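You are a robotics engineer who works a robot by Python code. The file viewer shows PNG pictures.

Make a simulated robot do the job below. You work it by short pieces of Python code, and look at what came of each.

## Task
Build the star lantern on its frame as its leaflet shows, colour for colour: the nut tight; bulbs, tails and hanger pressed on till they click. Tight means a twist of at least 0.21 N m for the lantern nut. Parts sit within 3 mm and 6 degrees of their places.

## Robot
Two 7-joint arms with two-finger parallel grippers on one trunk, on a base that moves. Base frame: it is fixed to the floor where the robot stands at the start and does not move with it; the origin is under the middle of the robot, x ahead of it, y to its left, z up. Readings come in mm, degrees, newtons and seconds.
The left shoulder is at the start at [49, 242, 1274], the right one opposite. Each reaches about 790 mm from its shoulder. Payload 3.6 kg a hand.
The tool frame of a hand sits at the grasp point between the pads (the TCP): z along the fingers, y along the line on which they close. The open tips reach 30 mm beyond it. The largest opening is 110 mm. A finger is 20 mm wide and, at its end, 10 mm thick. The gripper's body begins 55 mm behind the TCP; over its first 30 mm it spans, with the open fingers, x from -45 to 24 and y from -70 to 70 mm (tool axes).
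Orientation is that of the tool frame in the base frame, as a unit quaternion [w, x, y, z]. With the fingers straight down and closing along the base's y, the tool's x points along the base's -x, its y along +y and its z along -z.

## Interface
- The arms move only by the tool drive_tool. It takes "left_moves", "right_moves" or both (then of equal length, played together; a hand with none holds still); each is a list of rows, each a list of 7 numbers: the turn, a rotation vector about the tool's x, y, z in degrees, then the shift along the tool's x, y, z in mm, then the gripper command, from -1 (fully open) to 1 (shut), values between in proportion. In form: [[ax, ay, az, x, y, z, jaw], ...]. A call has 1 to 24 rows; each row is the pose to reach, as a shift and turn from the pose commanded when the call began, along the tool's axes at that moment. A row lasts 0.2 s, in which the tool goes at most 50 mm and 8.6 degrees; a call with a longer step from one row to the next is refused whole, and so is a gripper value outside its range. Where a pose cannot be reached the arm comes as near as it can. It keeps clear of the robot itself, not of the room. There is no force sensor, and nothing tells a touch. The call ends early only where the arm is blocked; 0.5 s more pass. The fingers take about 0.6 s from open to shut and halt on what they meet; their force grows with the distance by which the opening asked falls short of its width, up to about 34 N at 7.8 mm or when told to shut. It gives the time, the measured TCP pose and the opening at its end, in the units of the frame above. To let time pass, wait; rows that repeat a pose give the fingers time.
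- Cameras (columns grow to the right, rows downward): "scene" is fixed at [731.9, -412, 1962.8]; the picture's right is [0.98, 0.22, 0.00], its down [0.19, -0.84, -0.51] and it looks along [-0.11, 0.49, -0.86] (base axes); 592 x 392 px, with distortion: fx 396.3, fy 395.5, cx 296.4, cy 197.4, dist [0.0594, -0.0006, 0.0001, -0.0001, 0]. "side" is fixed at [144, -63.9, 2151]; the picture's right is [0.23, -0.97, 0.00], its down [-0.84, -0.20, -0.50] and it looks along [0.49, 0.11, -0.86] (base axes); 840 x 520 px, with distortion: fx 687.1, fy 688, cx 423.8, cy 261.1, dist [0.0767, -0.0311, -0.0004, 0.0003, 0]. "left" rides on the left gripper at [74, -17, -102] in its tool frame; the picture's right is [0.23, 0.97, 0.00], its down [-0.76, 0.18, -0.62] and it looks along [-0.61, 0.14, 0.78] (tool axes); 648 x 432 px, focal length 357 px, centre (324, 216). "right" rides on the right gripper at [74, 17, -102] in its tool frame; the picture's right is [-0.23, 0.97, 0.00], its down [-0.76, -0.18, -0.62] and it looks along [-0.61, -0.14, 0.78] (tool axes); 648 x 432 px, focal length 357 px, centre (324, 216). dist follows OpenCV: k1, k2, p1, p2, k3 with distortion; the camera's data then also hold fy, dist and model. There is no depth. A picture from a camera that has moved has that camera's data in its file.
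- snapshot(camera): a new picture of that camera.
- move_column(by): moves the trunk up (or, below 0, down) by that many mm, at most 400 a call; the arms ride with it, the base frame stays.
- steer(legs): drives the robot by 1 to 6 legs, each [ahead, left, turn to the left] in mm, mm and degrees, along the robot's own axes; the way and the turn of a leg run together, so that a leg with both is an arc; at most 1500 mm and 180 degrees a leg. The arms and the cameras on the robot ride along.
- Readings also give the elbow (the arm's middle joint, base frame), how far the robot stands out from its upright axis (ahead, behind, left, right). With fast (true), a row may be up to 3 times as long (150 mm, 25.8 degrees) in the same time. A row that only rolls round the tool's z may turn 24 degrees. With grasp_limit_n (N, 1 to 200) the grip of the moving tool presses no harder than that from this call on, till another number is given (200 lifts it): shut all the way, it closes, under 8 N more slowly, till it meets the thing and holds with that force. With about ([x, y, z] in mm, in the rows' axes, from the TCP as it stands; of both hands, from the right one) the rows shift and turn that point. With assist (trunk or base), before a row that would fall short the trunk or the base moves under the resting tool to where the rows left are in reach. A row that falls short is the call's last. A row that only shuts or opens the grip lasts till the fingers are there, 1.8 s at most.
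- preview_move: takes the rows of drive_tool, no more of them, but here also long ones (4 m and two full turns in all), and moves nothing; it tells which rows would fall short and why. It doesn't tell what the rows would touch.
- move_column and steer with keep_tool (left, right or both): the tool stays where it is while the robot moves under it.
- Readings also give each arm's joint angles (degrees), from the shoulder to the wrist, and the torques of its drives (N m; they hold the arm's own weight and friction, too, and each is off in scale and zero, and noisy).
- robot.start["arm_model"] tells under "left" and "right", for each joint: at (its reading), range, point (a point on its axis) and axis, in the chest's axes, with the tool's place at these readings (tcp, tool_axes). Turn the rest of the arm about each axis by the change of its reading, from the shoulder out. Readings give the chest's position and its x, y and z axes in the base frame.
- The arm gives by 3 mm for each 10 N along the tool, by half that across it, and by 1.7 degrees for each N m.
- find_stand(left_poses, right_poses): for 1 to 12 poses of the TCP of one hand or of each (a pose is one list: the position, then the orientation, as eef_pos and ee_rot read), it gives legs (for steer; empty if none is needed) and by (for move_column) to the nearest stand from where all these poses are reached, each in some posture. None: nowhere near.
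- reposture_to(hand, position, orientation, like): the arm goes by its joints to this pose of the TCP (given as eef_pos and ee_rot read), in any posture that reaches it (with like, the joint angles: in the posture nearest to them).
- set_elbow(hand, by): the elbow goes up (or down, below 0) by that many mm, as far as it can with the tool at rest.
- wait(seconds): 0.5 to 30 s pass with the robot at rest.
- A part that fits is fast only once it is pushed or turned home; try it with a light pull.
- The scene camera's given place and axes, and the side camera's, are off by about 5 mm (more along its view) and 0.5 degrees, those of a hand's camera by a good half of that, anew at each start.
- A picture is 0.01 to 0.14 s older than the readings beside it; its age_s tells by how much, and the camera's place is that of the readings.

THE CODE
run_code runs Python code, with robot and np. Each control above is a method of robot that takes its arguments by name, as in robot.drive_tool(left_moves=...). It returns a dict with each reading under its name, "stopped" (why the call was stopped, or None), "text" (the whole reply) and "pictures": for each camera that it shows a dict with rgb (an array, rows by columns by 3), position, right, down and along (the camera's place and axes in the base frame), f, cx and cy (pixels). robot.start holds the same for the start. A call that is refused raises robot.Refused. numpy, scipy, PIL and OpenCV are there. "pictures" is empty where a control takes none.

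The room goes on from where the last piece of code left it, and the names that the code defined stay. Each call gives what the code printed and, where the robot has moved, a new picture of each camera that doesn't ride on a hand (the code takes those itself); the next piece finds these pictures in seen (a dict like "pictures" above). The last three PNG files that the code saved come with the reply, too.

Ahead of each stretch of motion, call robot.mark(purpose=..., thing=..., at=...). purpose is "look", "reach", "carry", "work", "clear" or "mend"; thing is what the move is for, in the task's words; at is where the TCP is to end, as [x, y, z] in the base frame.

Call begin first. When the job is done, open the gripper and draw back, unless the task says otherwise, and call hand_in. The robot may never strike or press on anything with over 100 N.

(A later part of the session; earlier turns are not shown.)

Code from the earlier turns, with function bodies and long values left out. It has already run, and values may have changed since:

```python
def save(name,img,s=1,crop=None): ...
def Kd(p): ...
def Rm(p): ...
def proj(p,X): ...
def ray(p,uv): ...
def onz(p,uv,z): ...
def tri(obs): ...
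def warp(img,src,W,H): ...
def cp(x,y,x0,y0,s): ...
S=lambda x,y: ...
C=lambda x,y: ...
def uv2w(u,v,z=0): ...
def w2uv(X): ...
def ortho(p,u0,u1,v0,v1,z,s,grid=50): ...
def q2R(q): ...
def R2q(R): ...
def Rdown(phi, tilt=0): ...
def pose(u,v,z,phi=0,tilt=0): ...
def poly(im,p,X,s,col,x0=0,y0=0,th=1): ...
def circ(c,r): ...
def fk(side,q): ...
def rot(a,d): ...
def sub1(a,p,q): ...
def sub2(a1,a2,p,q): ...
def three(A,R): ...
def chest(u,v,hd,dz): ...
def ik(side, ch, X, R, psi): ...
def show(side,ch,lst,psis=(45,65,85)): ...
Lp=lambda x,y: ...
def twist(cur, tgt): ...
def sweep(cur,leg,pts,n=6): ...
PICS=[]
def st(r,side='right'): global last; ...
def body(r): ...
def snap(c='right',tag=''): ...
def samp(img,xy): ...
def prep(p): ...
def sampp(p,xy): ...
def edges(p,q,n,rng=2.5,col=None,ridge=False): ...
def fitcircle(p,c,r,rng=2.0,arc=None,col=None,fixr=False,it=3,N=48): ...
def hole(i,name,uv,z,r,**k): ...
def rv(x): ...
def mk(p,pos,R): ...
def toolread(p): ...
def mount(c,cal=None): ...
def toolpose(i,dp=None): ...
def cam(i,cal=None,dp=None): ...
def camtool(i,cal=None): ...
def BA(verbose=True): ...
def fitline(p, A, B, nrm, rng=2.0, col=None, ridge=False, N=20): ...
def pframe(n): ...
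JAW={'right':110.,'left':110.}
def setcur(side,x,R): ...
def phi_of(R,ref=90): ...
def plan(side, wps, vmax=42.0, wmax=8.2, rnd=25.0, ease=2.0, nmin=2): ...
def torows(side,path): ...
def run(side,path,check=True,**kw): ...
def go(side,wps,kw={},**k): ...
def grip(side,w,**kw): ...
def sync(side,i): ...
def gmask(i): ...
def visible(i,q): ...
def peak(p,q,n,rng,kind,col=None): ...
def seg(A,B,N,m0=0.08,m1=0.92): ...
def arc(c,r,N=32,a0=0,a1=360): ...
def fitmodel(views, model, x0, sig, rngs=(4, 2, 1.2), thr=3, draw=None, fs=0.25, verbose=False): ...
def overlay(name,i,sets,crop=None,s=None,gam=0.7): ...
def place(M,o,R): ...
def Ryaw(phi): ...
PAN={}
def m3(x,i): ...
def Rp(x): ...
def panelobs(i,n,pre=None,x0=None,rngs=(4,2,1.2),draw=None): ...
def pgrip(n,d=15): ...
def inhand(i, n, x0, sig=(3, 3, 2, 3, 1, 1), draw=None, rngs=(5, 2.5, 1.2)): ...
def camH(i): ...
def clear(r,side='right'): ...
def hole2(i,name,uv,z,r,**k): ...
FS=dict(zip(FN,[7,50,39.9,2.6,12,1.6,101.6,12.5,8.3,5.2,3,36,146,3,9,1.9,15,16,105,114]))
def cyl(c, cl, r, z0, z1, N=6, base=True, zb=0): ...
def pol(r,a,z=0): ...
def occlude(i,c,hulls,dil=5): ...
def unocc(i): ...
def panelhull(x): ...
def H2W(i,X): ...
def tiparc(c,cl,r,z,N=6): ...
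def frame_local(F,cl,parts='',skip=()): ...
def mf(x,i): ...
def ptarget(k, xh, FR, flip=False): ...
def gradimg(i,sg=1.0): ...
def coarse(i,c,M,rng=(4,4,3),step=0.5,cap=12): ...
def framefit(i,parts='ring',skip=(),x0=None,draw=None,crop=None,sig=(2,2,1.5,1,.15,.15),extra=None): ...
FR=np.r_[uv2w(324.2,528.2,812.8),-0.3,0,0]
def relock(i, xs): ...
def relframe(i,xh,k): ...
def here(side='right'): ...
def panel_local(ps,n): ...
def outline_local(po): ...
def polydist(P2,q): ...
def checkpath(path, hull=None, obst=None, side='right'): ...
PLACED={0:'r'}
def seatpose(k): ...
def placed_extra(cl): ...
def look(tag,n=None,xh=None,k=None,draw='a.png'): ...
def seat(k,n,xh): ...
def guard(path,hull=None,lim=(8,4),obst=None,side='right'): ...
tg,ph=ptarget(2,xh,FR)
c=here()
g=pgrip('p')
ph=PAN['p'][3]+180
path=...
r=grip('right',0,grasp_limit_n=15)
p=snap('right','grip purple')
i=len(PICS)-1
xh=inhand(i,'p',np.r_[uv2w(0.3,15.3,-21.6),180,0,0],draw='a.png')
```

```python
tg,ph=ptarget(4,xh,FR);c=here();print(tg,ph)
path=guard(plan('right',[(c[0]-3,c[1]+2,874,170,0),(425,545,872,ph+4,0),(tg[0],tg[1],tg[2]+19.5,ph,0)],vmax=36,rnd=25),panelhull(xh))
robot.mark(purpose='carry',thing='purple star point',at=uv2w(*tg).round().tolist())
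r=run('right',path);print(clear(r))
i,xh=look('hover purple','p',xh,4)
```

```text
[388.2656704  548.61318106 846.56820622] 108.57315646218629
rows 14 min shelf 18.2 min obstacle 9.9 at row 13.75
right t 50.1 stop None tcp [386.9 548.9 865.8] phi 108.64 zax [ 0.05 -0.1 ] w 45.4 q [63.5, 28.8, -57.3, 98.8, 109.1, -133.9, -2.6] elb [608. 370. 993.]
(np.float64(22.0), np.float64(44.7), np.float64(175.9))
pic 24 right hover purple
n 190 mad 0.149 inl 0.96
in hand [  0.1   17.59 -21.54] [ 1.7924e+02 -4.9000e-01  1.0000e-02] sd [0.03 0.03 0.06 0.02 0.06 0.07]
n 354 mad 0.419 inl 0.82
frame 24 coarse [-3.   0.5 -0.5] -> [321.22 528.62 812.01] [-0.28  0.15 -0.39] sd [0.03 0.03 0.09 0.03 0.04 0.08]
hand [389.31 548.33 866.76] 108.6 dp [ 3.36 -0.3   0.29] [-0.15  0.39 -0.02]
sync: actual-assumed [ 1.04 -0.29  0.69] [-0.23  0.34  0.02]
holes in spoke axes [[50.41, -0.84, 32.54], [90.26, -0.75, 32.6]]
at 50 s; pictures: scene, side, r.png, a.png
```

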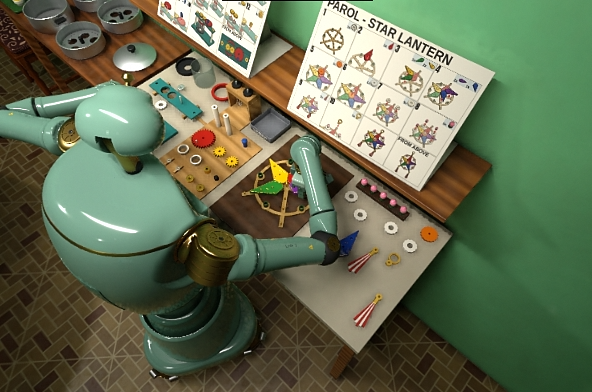

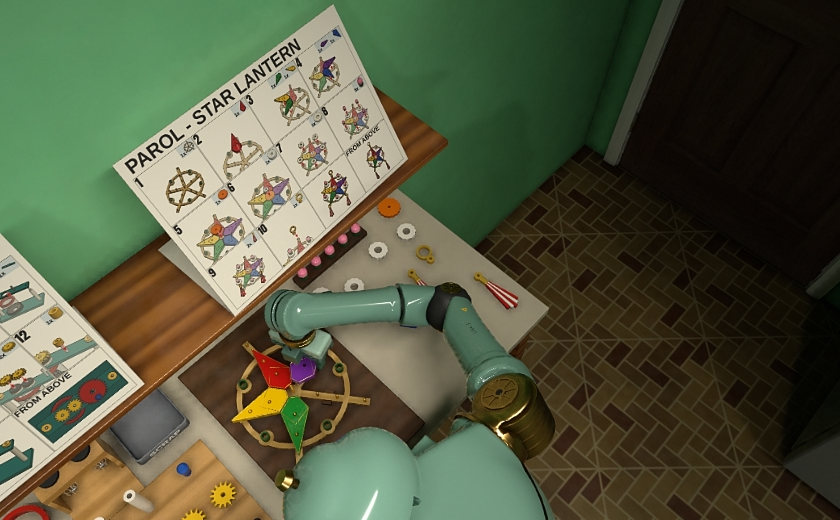

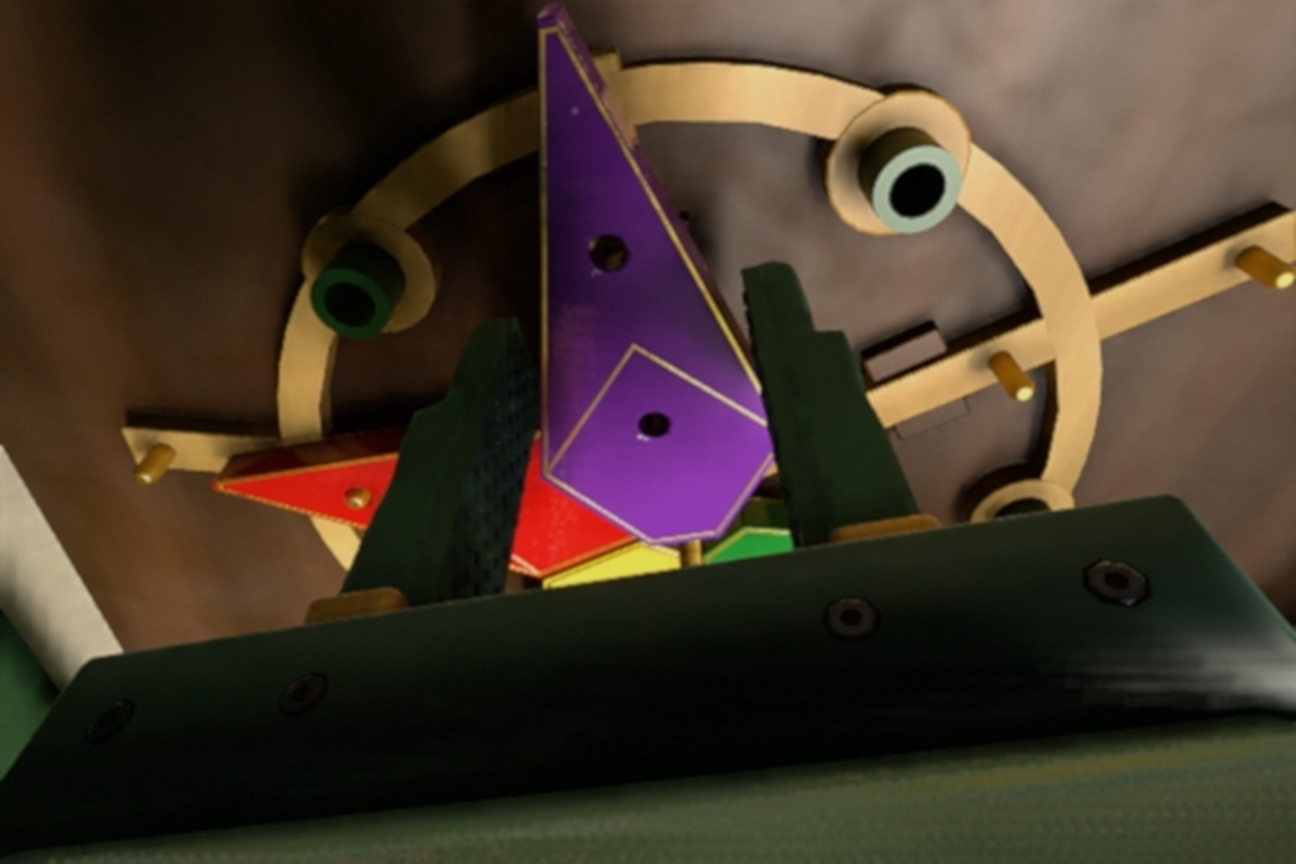

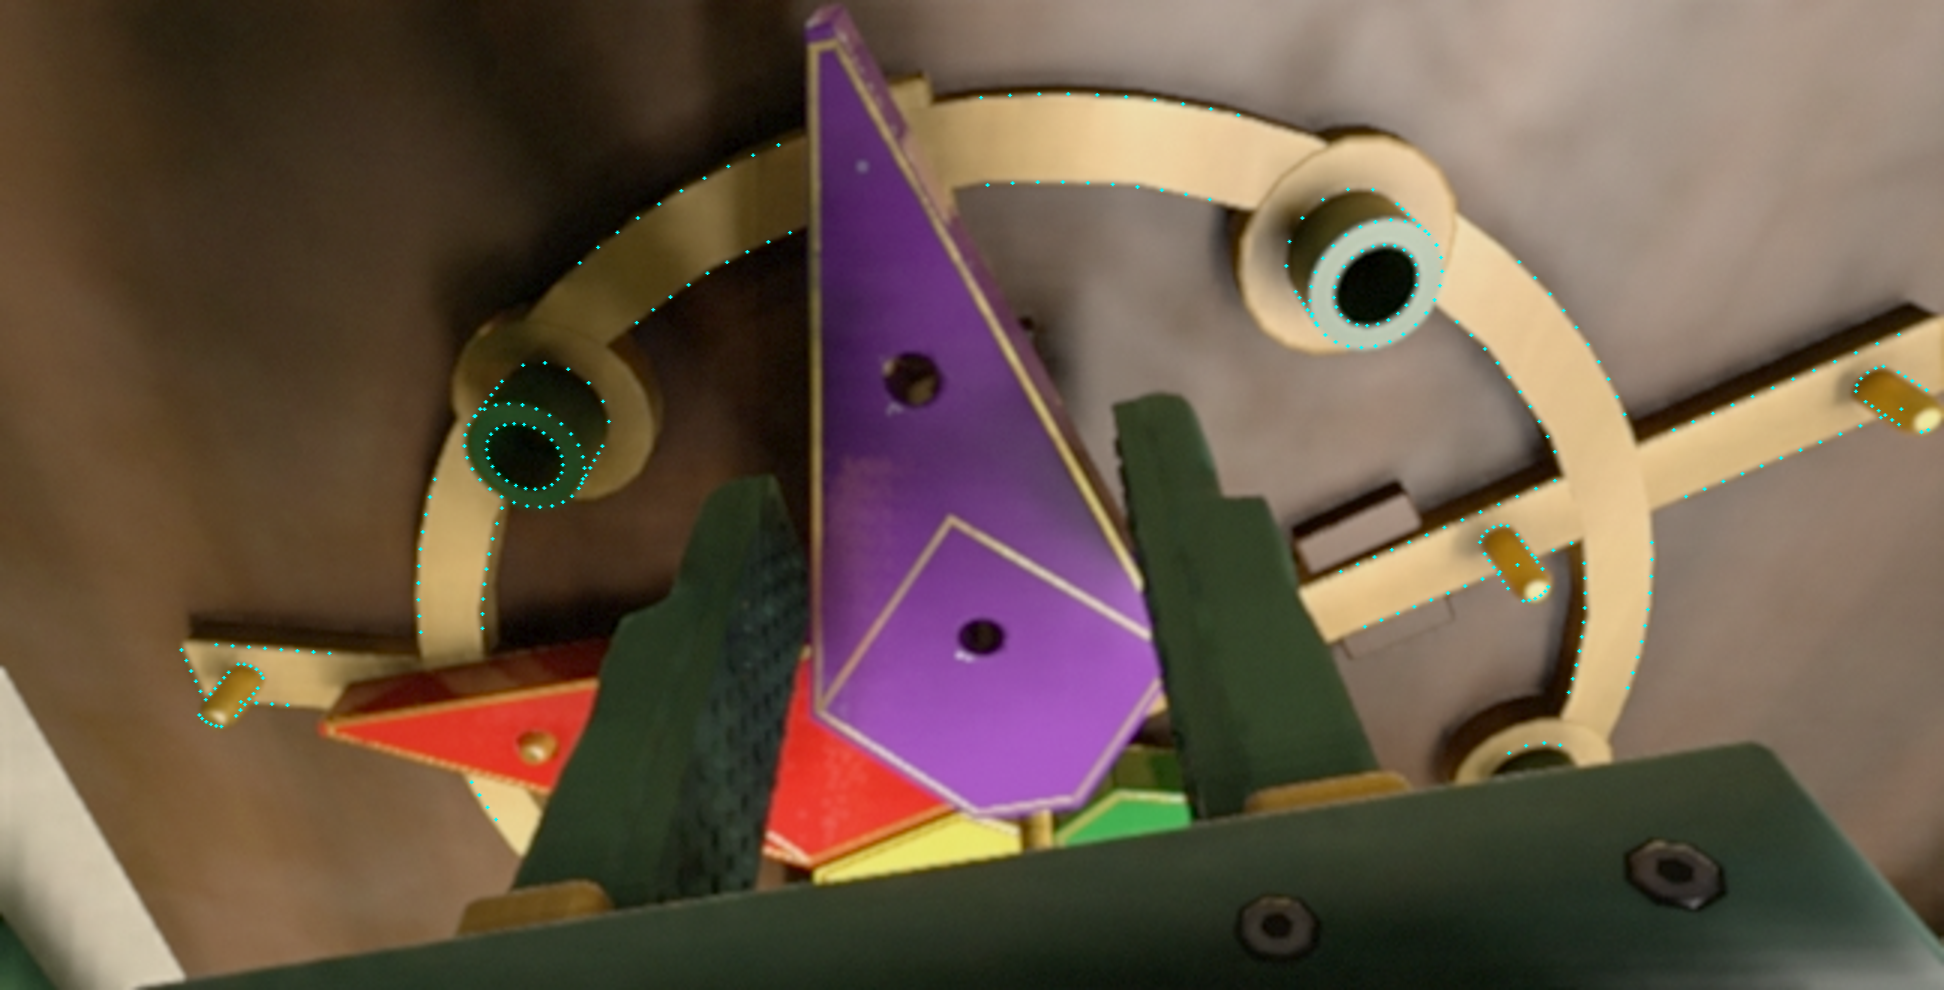

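```python
FS['th']=13.3
relock(24,framefit(24,skip=tuple(PLACED)));sync('right',24);relframe(24,xh,4)
i,xh=seat(4,'p',xh)
```

```text
n 349 mad 0.425 inl 0.83
frame 24 coarse [ 0.   0.  -0.5] -> [324.2  528.19 812.74] [-0.29 -0.01 -0.05] sd [0.03 0.03 0.09 0.03 0.04 0.08]
hand [389.35 548.32 866.76] 108.59 dp [ 3.4  -0.31  0.3 ] [-0.14  0.44 -0.03]
sync: actual-assumed [ 0.04 -0.01  0.01] [ 0.01  0.05 -0.01]
holes in spoke axes [[50.43, -0.85, 32.56], [90.29, -0.76, 32.59]]
right t 51.8 stop None tcp [385.5 549.6 847.1] phi 108.64 zax [0.42 0.19] w 45.7 q [60.0, 27.2, -55.4, 97.1, 104.4, -133.4, -5.1] elb [597. 367. 980.]
pic 25 right p down
n 190 mad 0.183 inl 0.88
in hand [  0.12  18.08 -21.4 ] [ 1.7915e+02 -2.8000e-01 -1.1000e-01] sd [0.04 0.04 0.08 0.02 0.08 0.09]
n 323 mad 0.452 inl 0.8
frame 25 coarse [-2.5  0.5  0. ] -> [322.02 528.86 812.37] [-0.17  0.18 -0.52] sd [0.03 0.03 0.09 0.03 0.04 0.08]
hand [388.49 549.1  846.76] 108.5 dp [ 2.54 -0.69 -0.22] [-0.18  0.52 -0.13]
sync: actual-assumed [ 0.45  0.38 -0.18] [-0.04  0.11  0.03]
holes in spoke axes [[49.48, 0.23, 12.59], [89.34, 0.19, 12.71]]
at 52 s; pictures: scene, side, r.png, a.png
```

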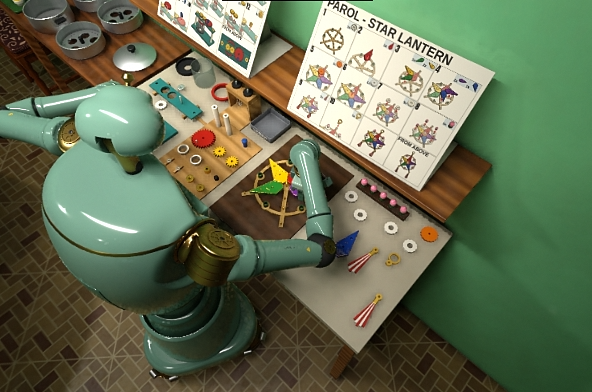

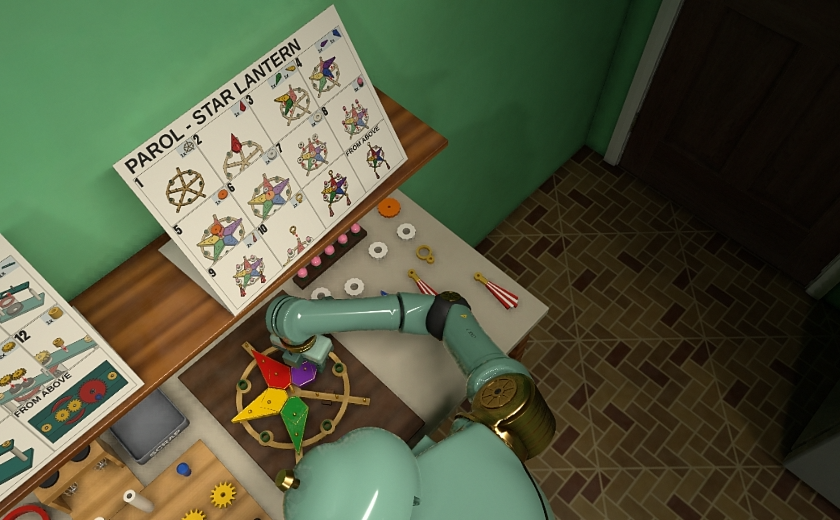

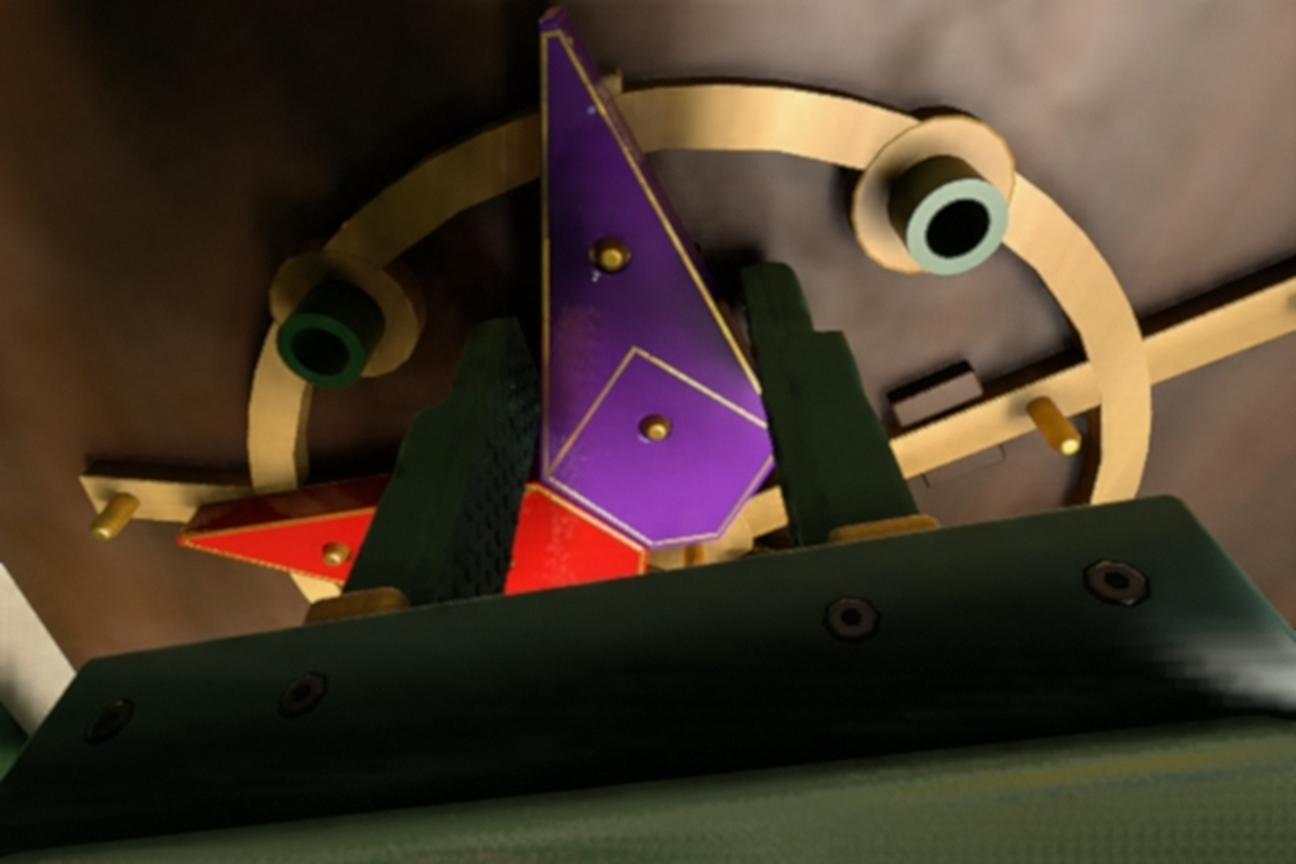

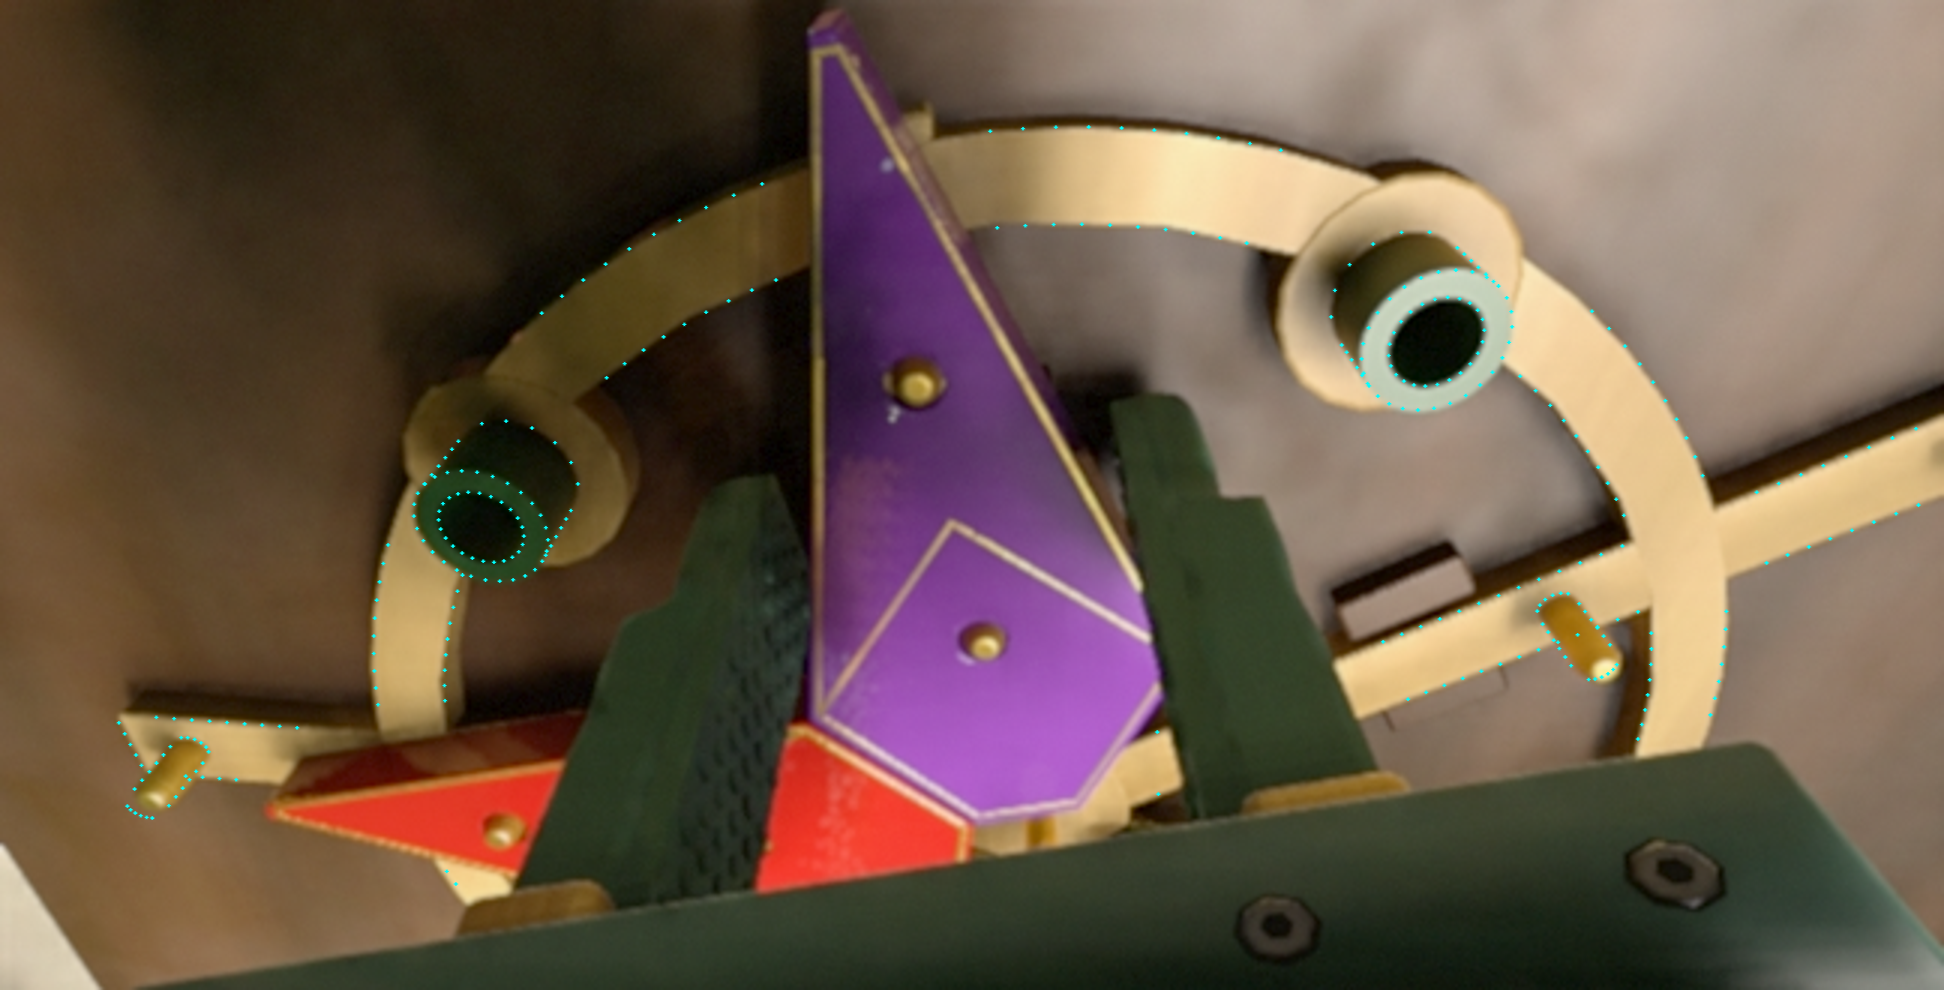

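```python
FS['th']=11.7
c=here();g=pgrip('b',14);ph=PAN['b'][3]+180
JAW['right']=58
path=guard(plan('right',[(c[0],c[1],872,108.5,58),(g[0]-10,g[1],866,ph,58),(g[0],g[1],850,ph,58),(g[0],g[1],830,ph,58)],vmax=32,rnd=12,ease=2.5))
robot.mark(purpose='clear',thing='purple star point',at=uv2w(c[0],c[1],872).round().tolist())
grip('right',58);PLACED[4]='p'
robot.mark(purpose='reach',thing='blue star point',at=uv2w(g[0],g[1],830).round().tolist())
r=run('right',path)
r=grip('right',0,grasp_limit_n=15)
p=snap('right','grip blue');save('r.png',p['rgb'],2);i=len(PICS)-1
xh=inhand(i,'b',np.r_[uv2w(0.3,16.5,-21.6),180,0,0],draw='a.png')
```

```text
rows 13 min shelf 17.8 min obstacle 61.2 at row 0.0
right t 52.3 stop None tcp [384.4 549.  847.1] phi 108.64 zax [0.57 0.13] w 58.1 q [60.0, 27.1, -55.6, 97.1, 104.4, -133.4, -5.0] elb [597. 367. 980.]
right t 55.4 stop None tcp [604.3 500.6 832.9] phi 179.65 zax [0.21 0.14] w 58.1 q [29.9, 45.9, -16.3, 105.9, 103.6, -137.9, -103.3] elb [696. 235. 955.]
right t 56.7 stop None tcp [604.2 500.5 833. ] phi 179.59 zax [0.59 0.32] w 47.0 q [29.8, 46.0, -16.5, 106.3, 103.1, -137.8, -103.2] elb [696. 235. 955.]
pic 26 right grip blue
n 192 mad 0.127 inl 0.95
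in hand [  0.22  15.93 -22.31] [ 1.783e+02 -9.000e-02 -6.100e-01] sd [0.02 0.03 0.05 0.02 0.06 0.06]
at 57 s; pictures: scene, side, r.png, a.png
```

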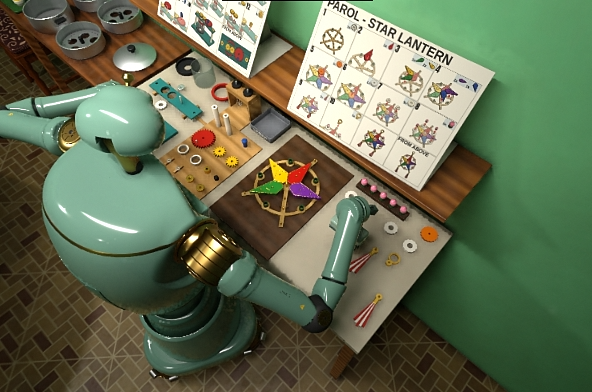

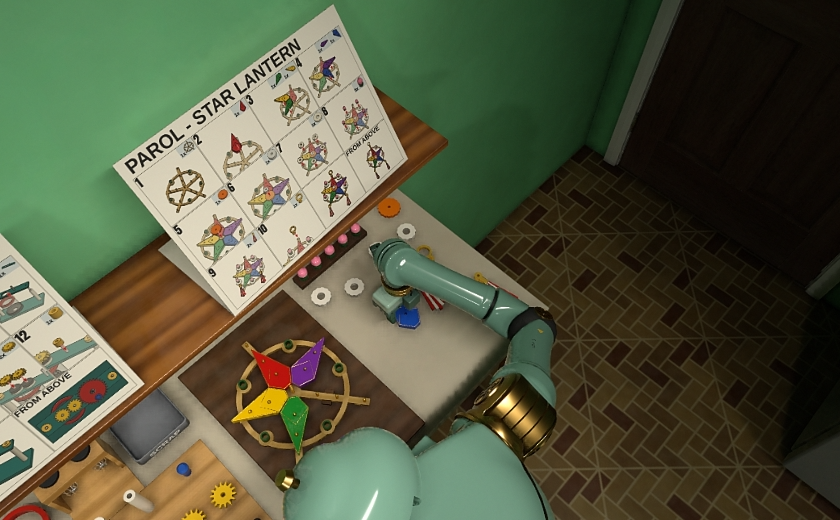

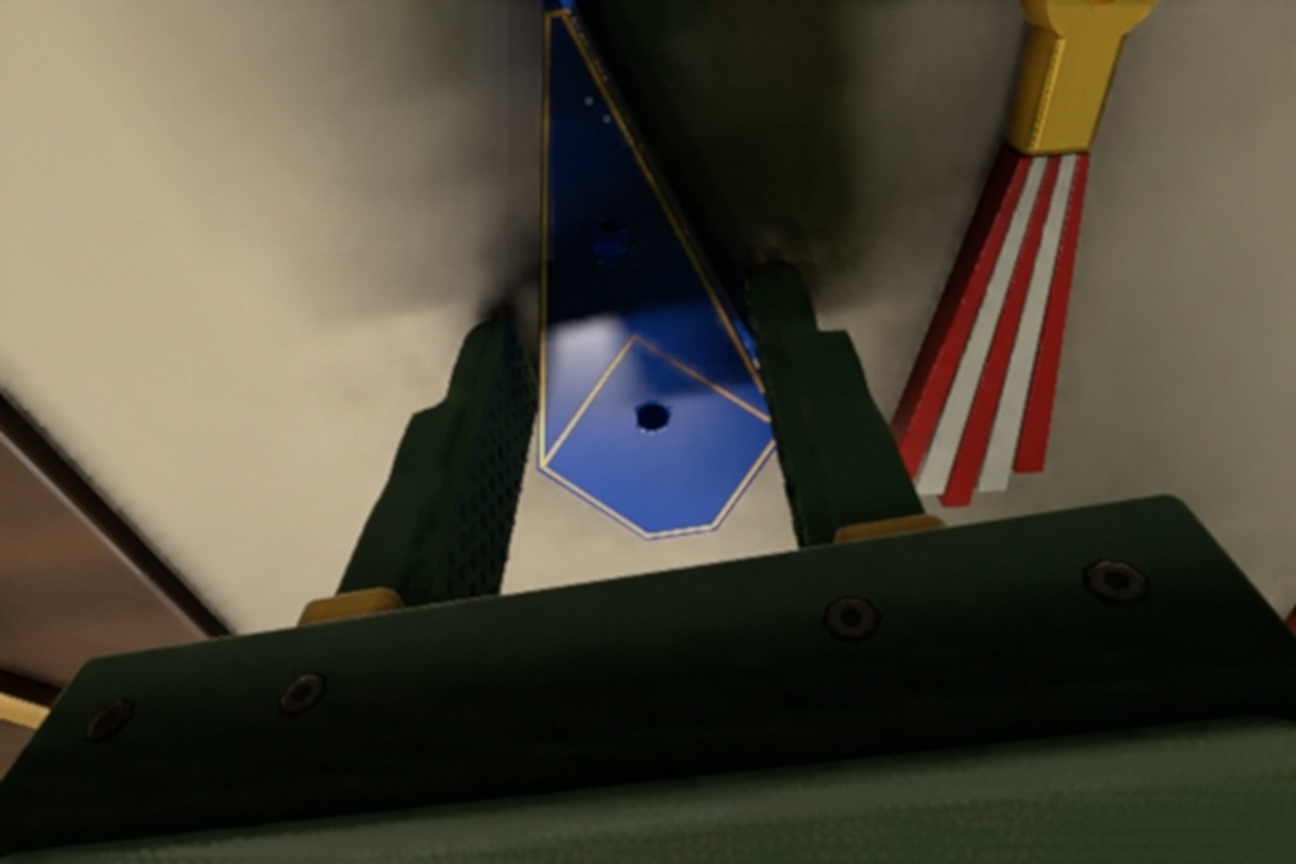

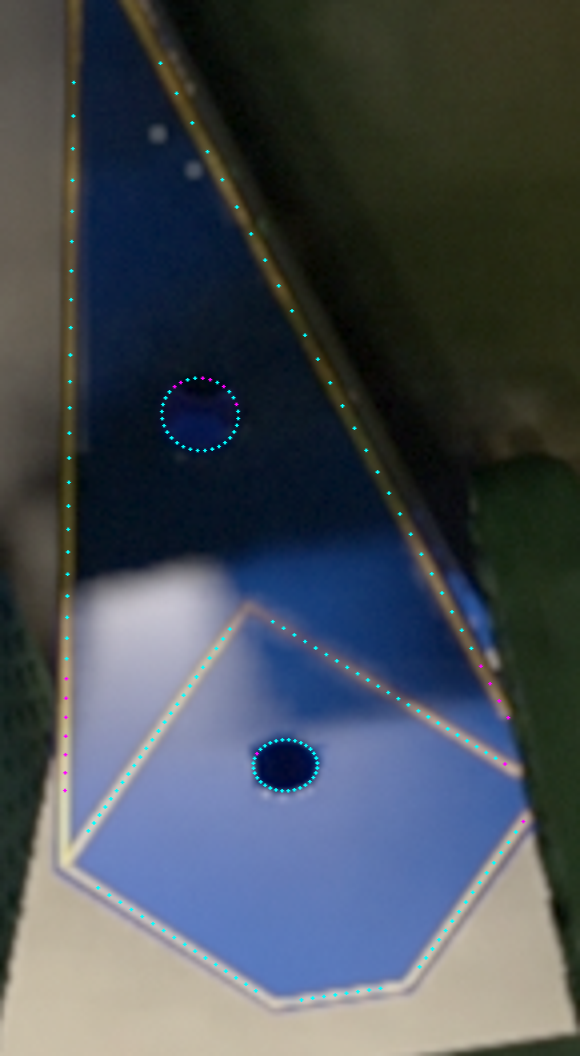

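```python
tg,ph=ptarget(3,xh,FR);c=here();print(tg,ph)
path=guard(plan('right',[(c[0]-3,c[1]-1,874,171,0),(385,452,873,ph+12,0),(tg[0],tg[1],tg[2]+19.5,ph,0)],vmax=30,rnd=22),panelhull(xh))
robot.mark(purpose='carry',thing='blue star point',at=uv2w(*tg).round().tolist())
r=run('right',path);print(clear(r))
i,xh=look('hover blue','b',xh,3)
```

```text
[362.57517693 475.23727671 847.10685022] 37.4039297693875
rows 20 min shelf 40.6 min obstacle 9.9 at row 19.75
right t 61.1 stop None tcp [358.7 473.9 865.9] phi 37.38 zax [0.52 0.25] w 45.0 q [67.8, 33.0, -70.5, 114.8, 110.3, -126.9, 82.3] elb [ 627.  371. 1012.]
(np.float64(63.0), np.float64(85.8), np.float64(164.9))
pic 27 right hover blue
n 89 mad 0.286 inl 0.88
in hand [ -1.2   14.23 -19.47] [179.85   1.09  -3.96] sd [0.08 0.11 0.2  0.09 0.22 0.32]
n 260 mad 0.296 inl 0.85
frame 27 coarse [-2.   1.   0.5] -> [321.9  529.28 813.44] [-0.34  0.21 -0.13] sd [0.02 0.02 0.07 0.02 0.05 0.04]
hand [360.7  473.17 865.15] 37.47 dp [ 2.46 -0.85 -0.51] [-0.21  0.13  0.04]
sync: actual-assumed [-1.88 -2.06 -1.46] [ 0.06 -0.34  0.06]
holes in spoke axes [[51.85, -4.01, 32.83], [91.68, -2.85, 32.18]]
at 61 s; pictures: scene, side, r.png, a.png
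```

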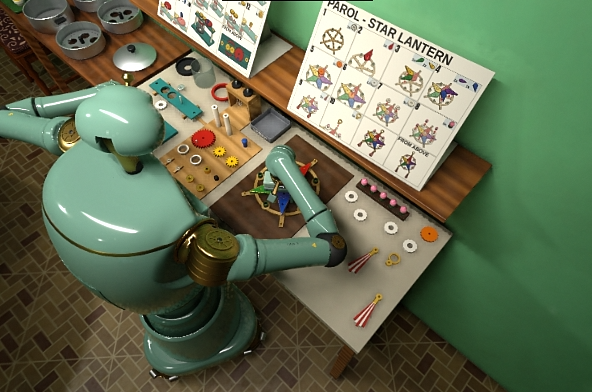

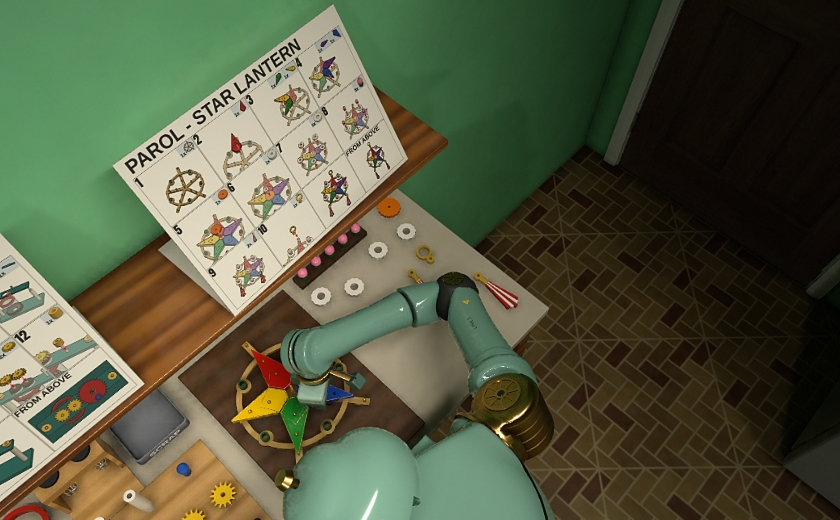

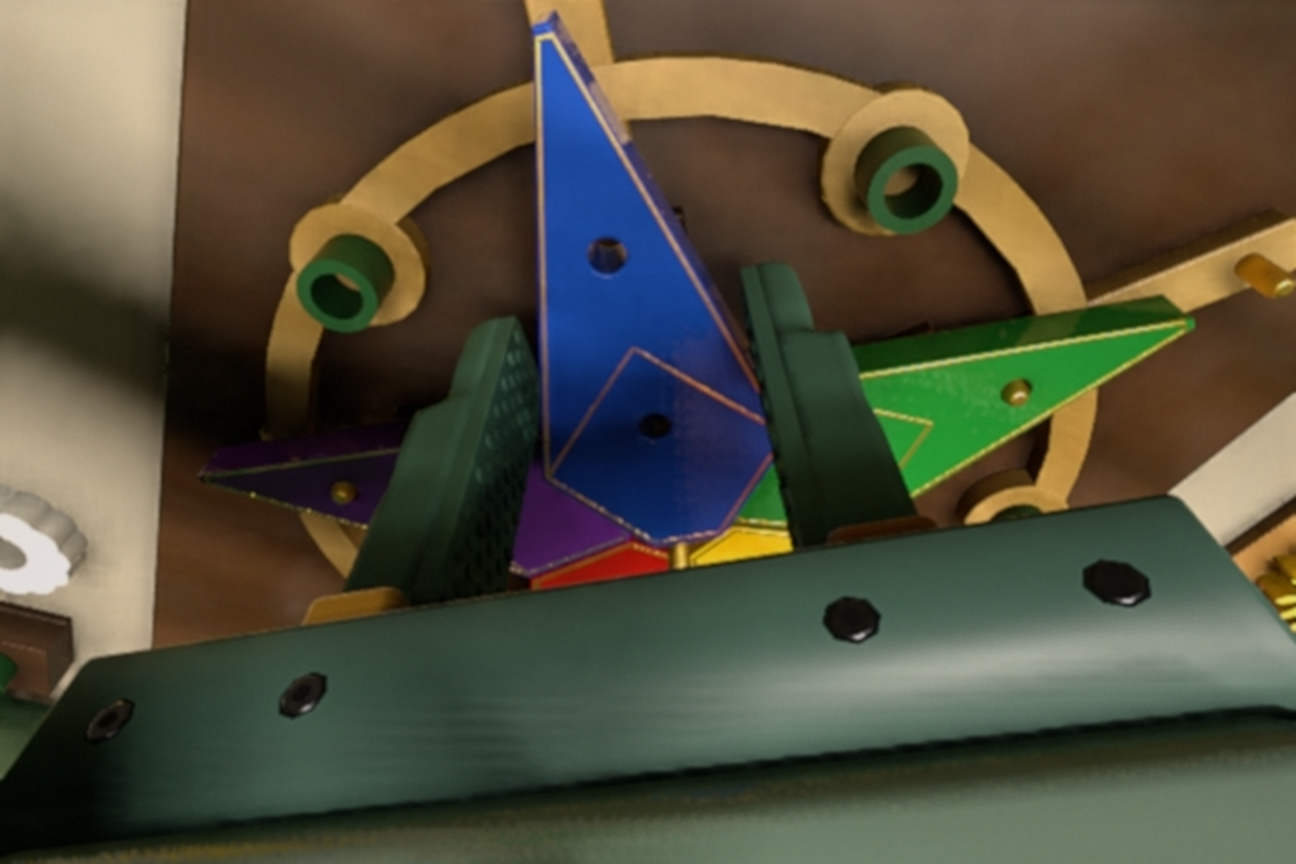

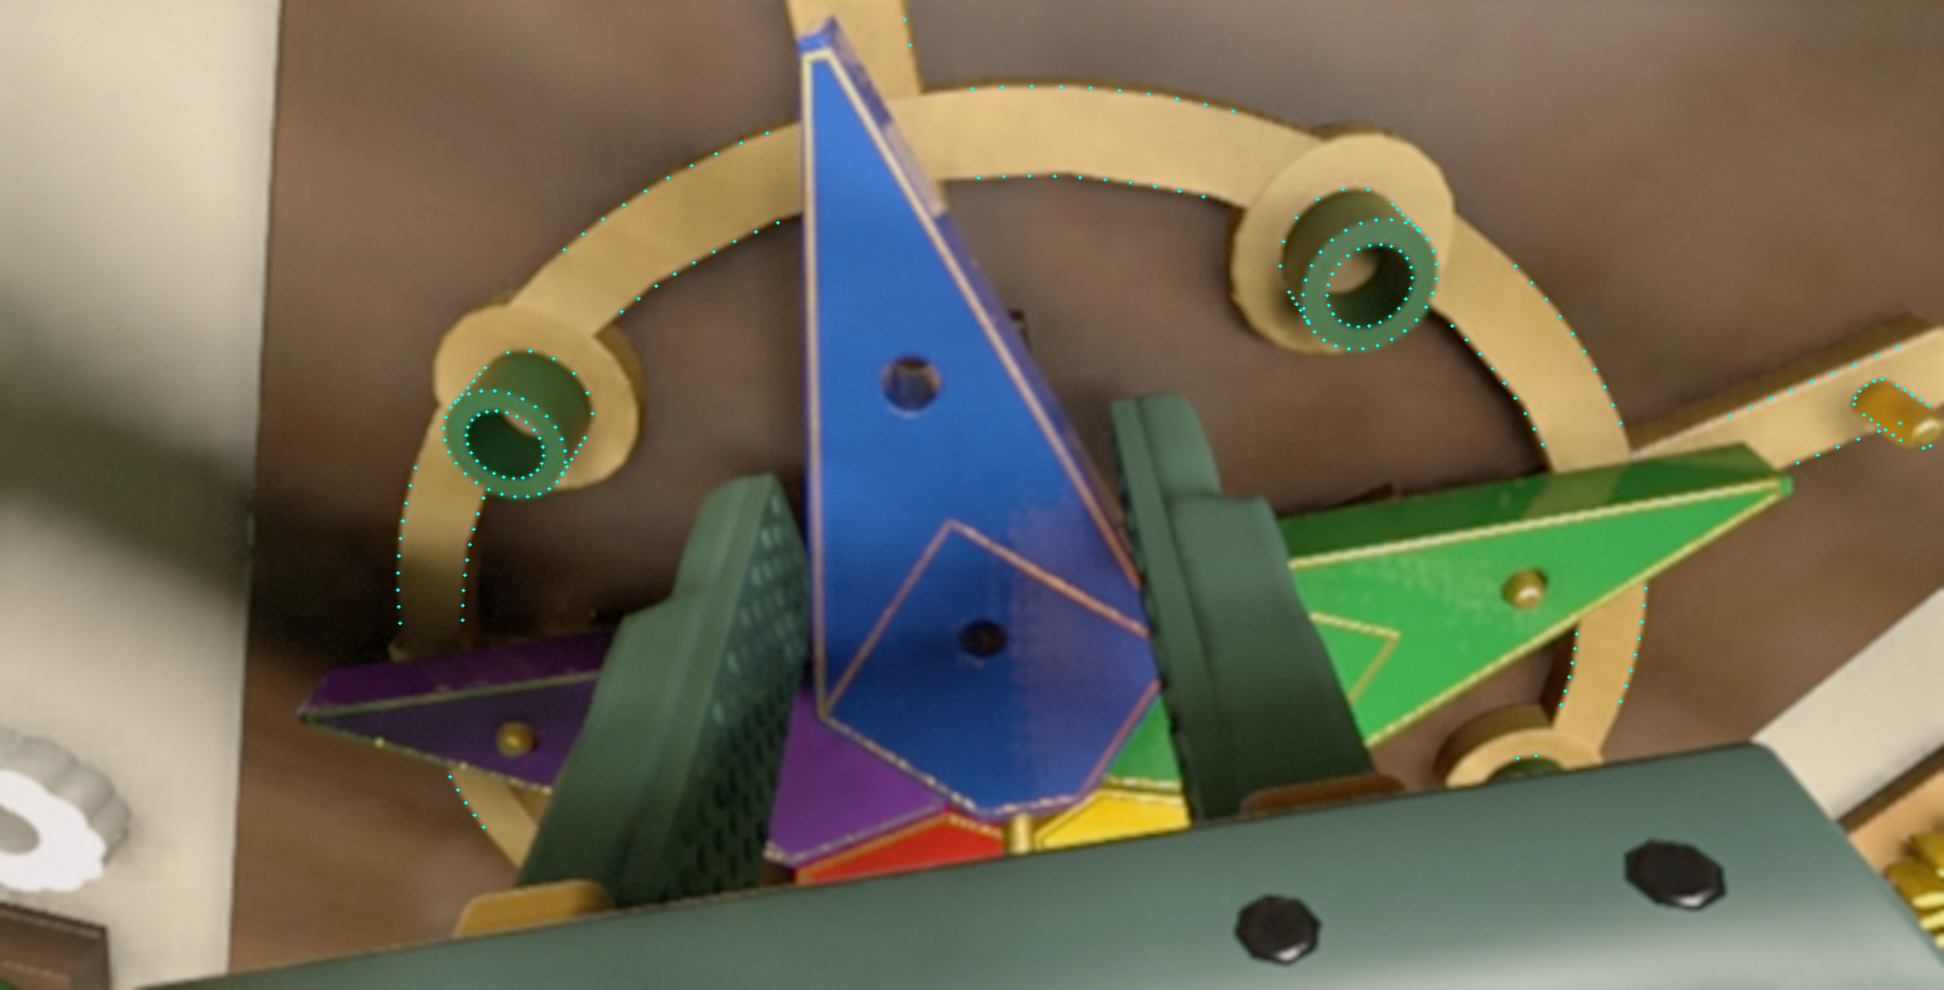

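```python
unocc(27)
xh=inhand(27,'b',np.r_[uv2w(0.2,18.5,-22.3),179.8,0,-0.5],draw='a.png')
occlude(27,cam(27),[H2W(27,panelhull(xh))]+[panelhull(seatpose(k_)) for k_ in PLACED],dil=9)
relock(27,framefit(27,skip=tuple(PLACED)));sync('right',27);relframe(27,xh,3)
```

```text
n 192 mad 0.147 inl 0.98
in hand [  0.18  18.27 -22.09] [179.99  -0.6   -0.44] sd [0.03 0.03 0.06 0.02 0.06 0.07]
n 261 mad 0.301 inl 0.84
frame 27 coarse [0. 0. 0.] -> [324.2  528.2  812.81] [-0.3   0.03 -0.02] sd [0.02 0.02 0.08 0.02 0.06 0.04]
hand [360.72 473.2  865.15] 37.47 dp [ 2.48 -0.83 -0.51] [-0.24  0.14  0.05]
sync: actual-assumed [0.02 0.02 0.  ] [-0.03  0.02  0.  ]
holes in spoke axes [[47.78, -2.72, 30.21], [87.61, -1.5, 30.75]]
at 61 s; pictures: a.png
```

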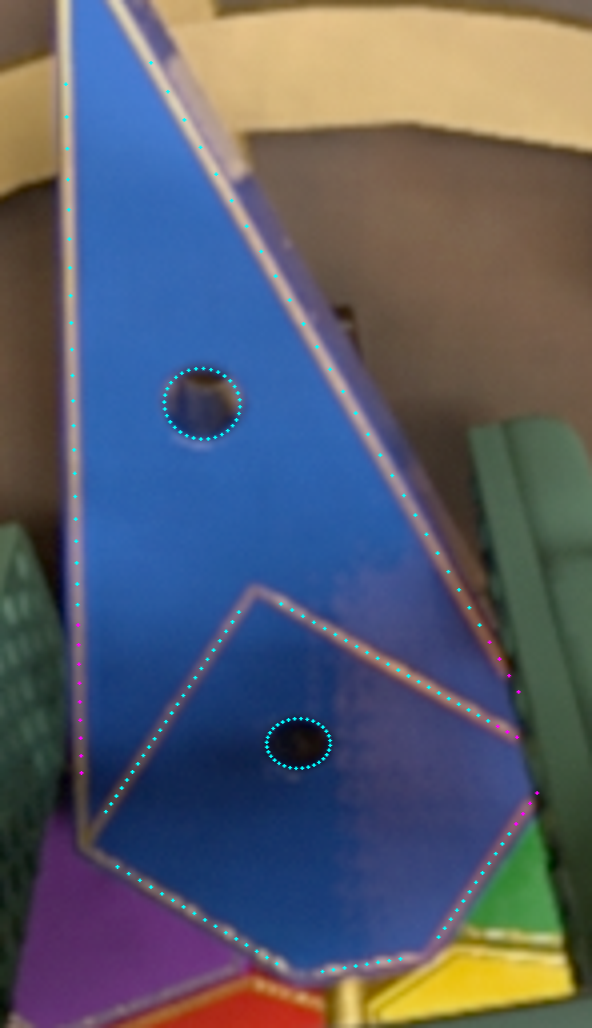

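```python
tg,ph=ptarget(3,xh,FR)
r=go('right',[(tg[0],tg[1],tg[2]+17,ph,0)],vmax=4,ease=1.5)
i,xh=look('align blue','b',xh,3)
```

```text
right t 61.9 stop None tcp [360.7 474.7 864.5] phi 35.68 zax [0.41 0.26] w 45.0 q [67.8, 33.3, -70.6, 114.6, 110.0, -126.5, 83.4] elb [ 626.  370. 1009.]
pic 28 right align blue
n 192 mad 0.146 inl 0.98
in hand [  0.19  18.27 -22.1 ] [180.01  -0.57  -0.47] sd [0.03 0.03 0.06 0.02 0.06 0.07]
n 254 mad 0.298 inl 0.83
frame 28 coarse [-2.   1.   0.5] -> [322.07 529.21 813.46] [-0.27  0.12 -0.1 ] sd [0.02 0.02 0.09 0.02 0.06 0.04]
hand [362.8  473.84 864.03] 35.65 dp [ 2.19 -0.93 -0.61] [-0.12  0.1  -0.03]
sync: actual-assumed [-0.79  0.75  0.14] [ 0.1  -0.34 -0.06]
holes in spoke axes [[48.44, -0.04, 29.09], [88.29, -0.07, 29.57]]
at 62 s; pictures: scene, side, r.png, a.png
```

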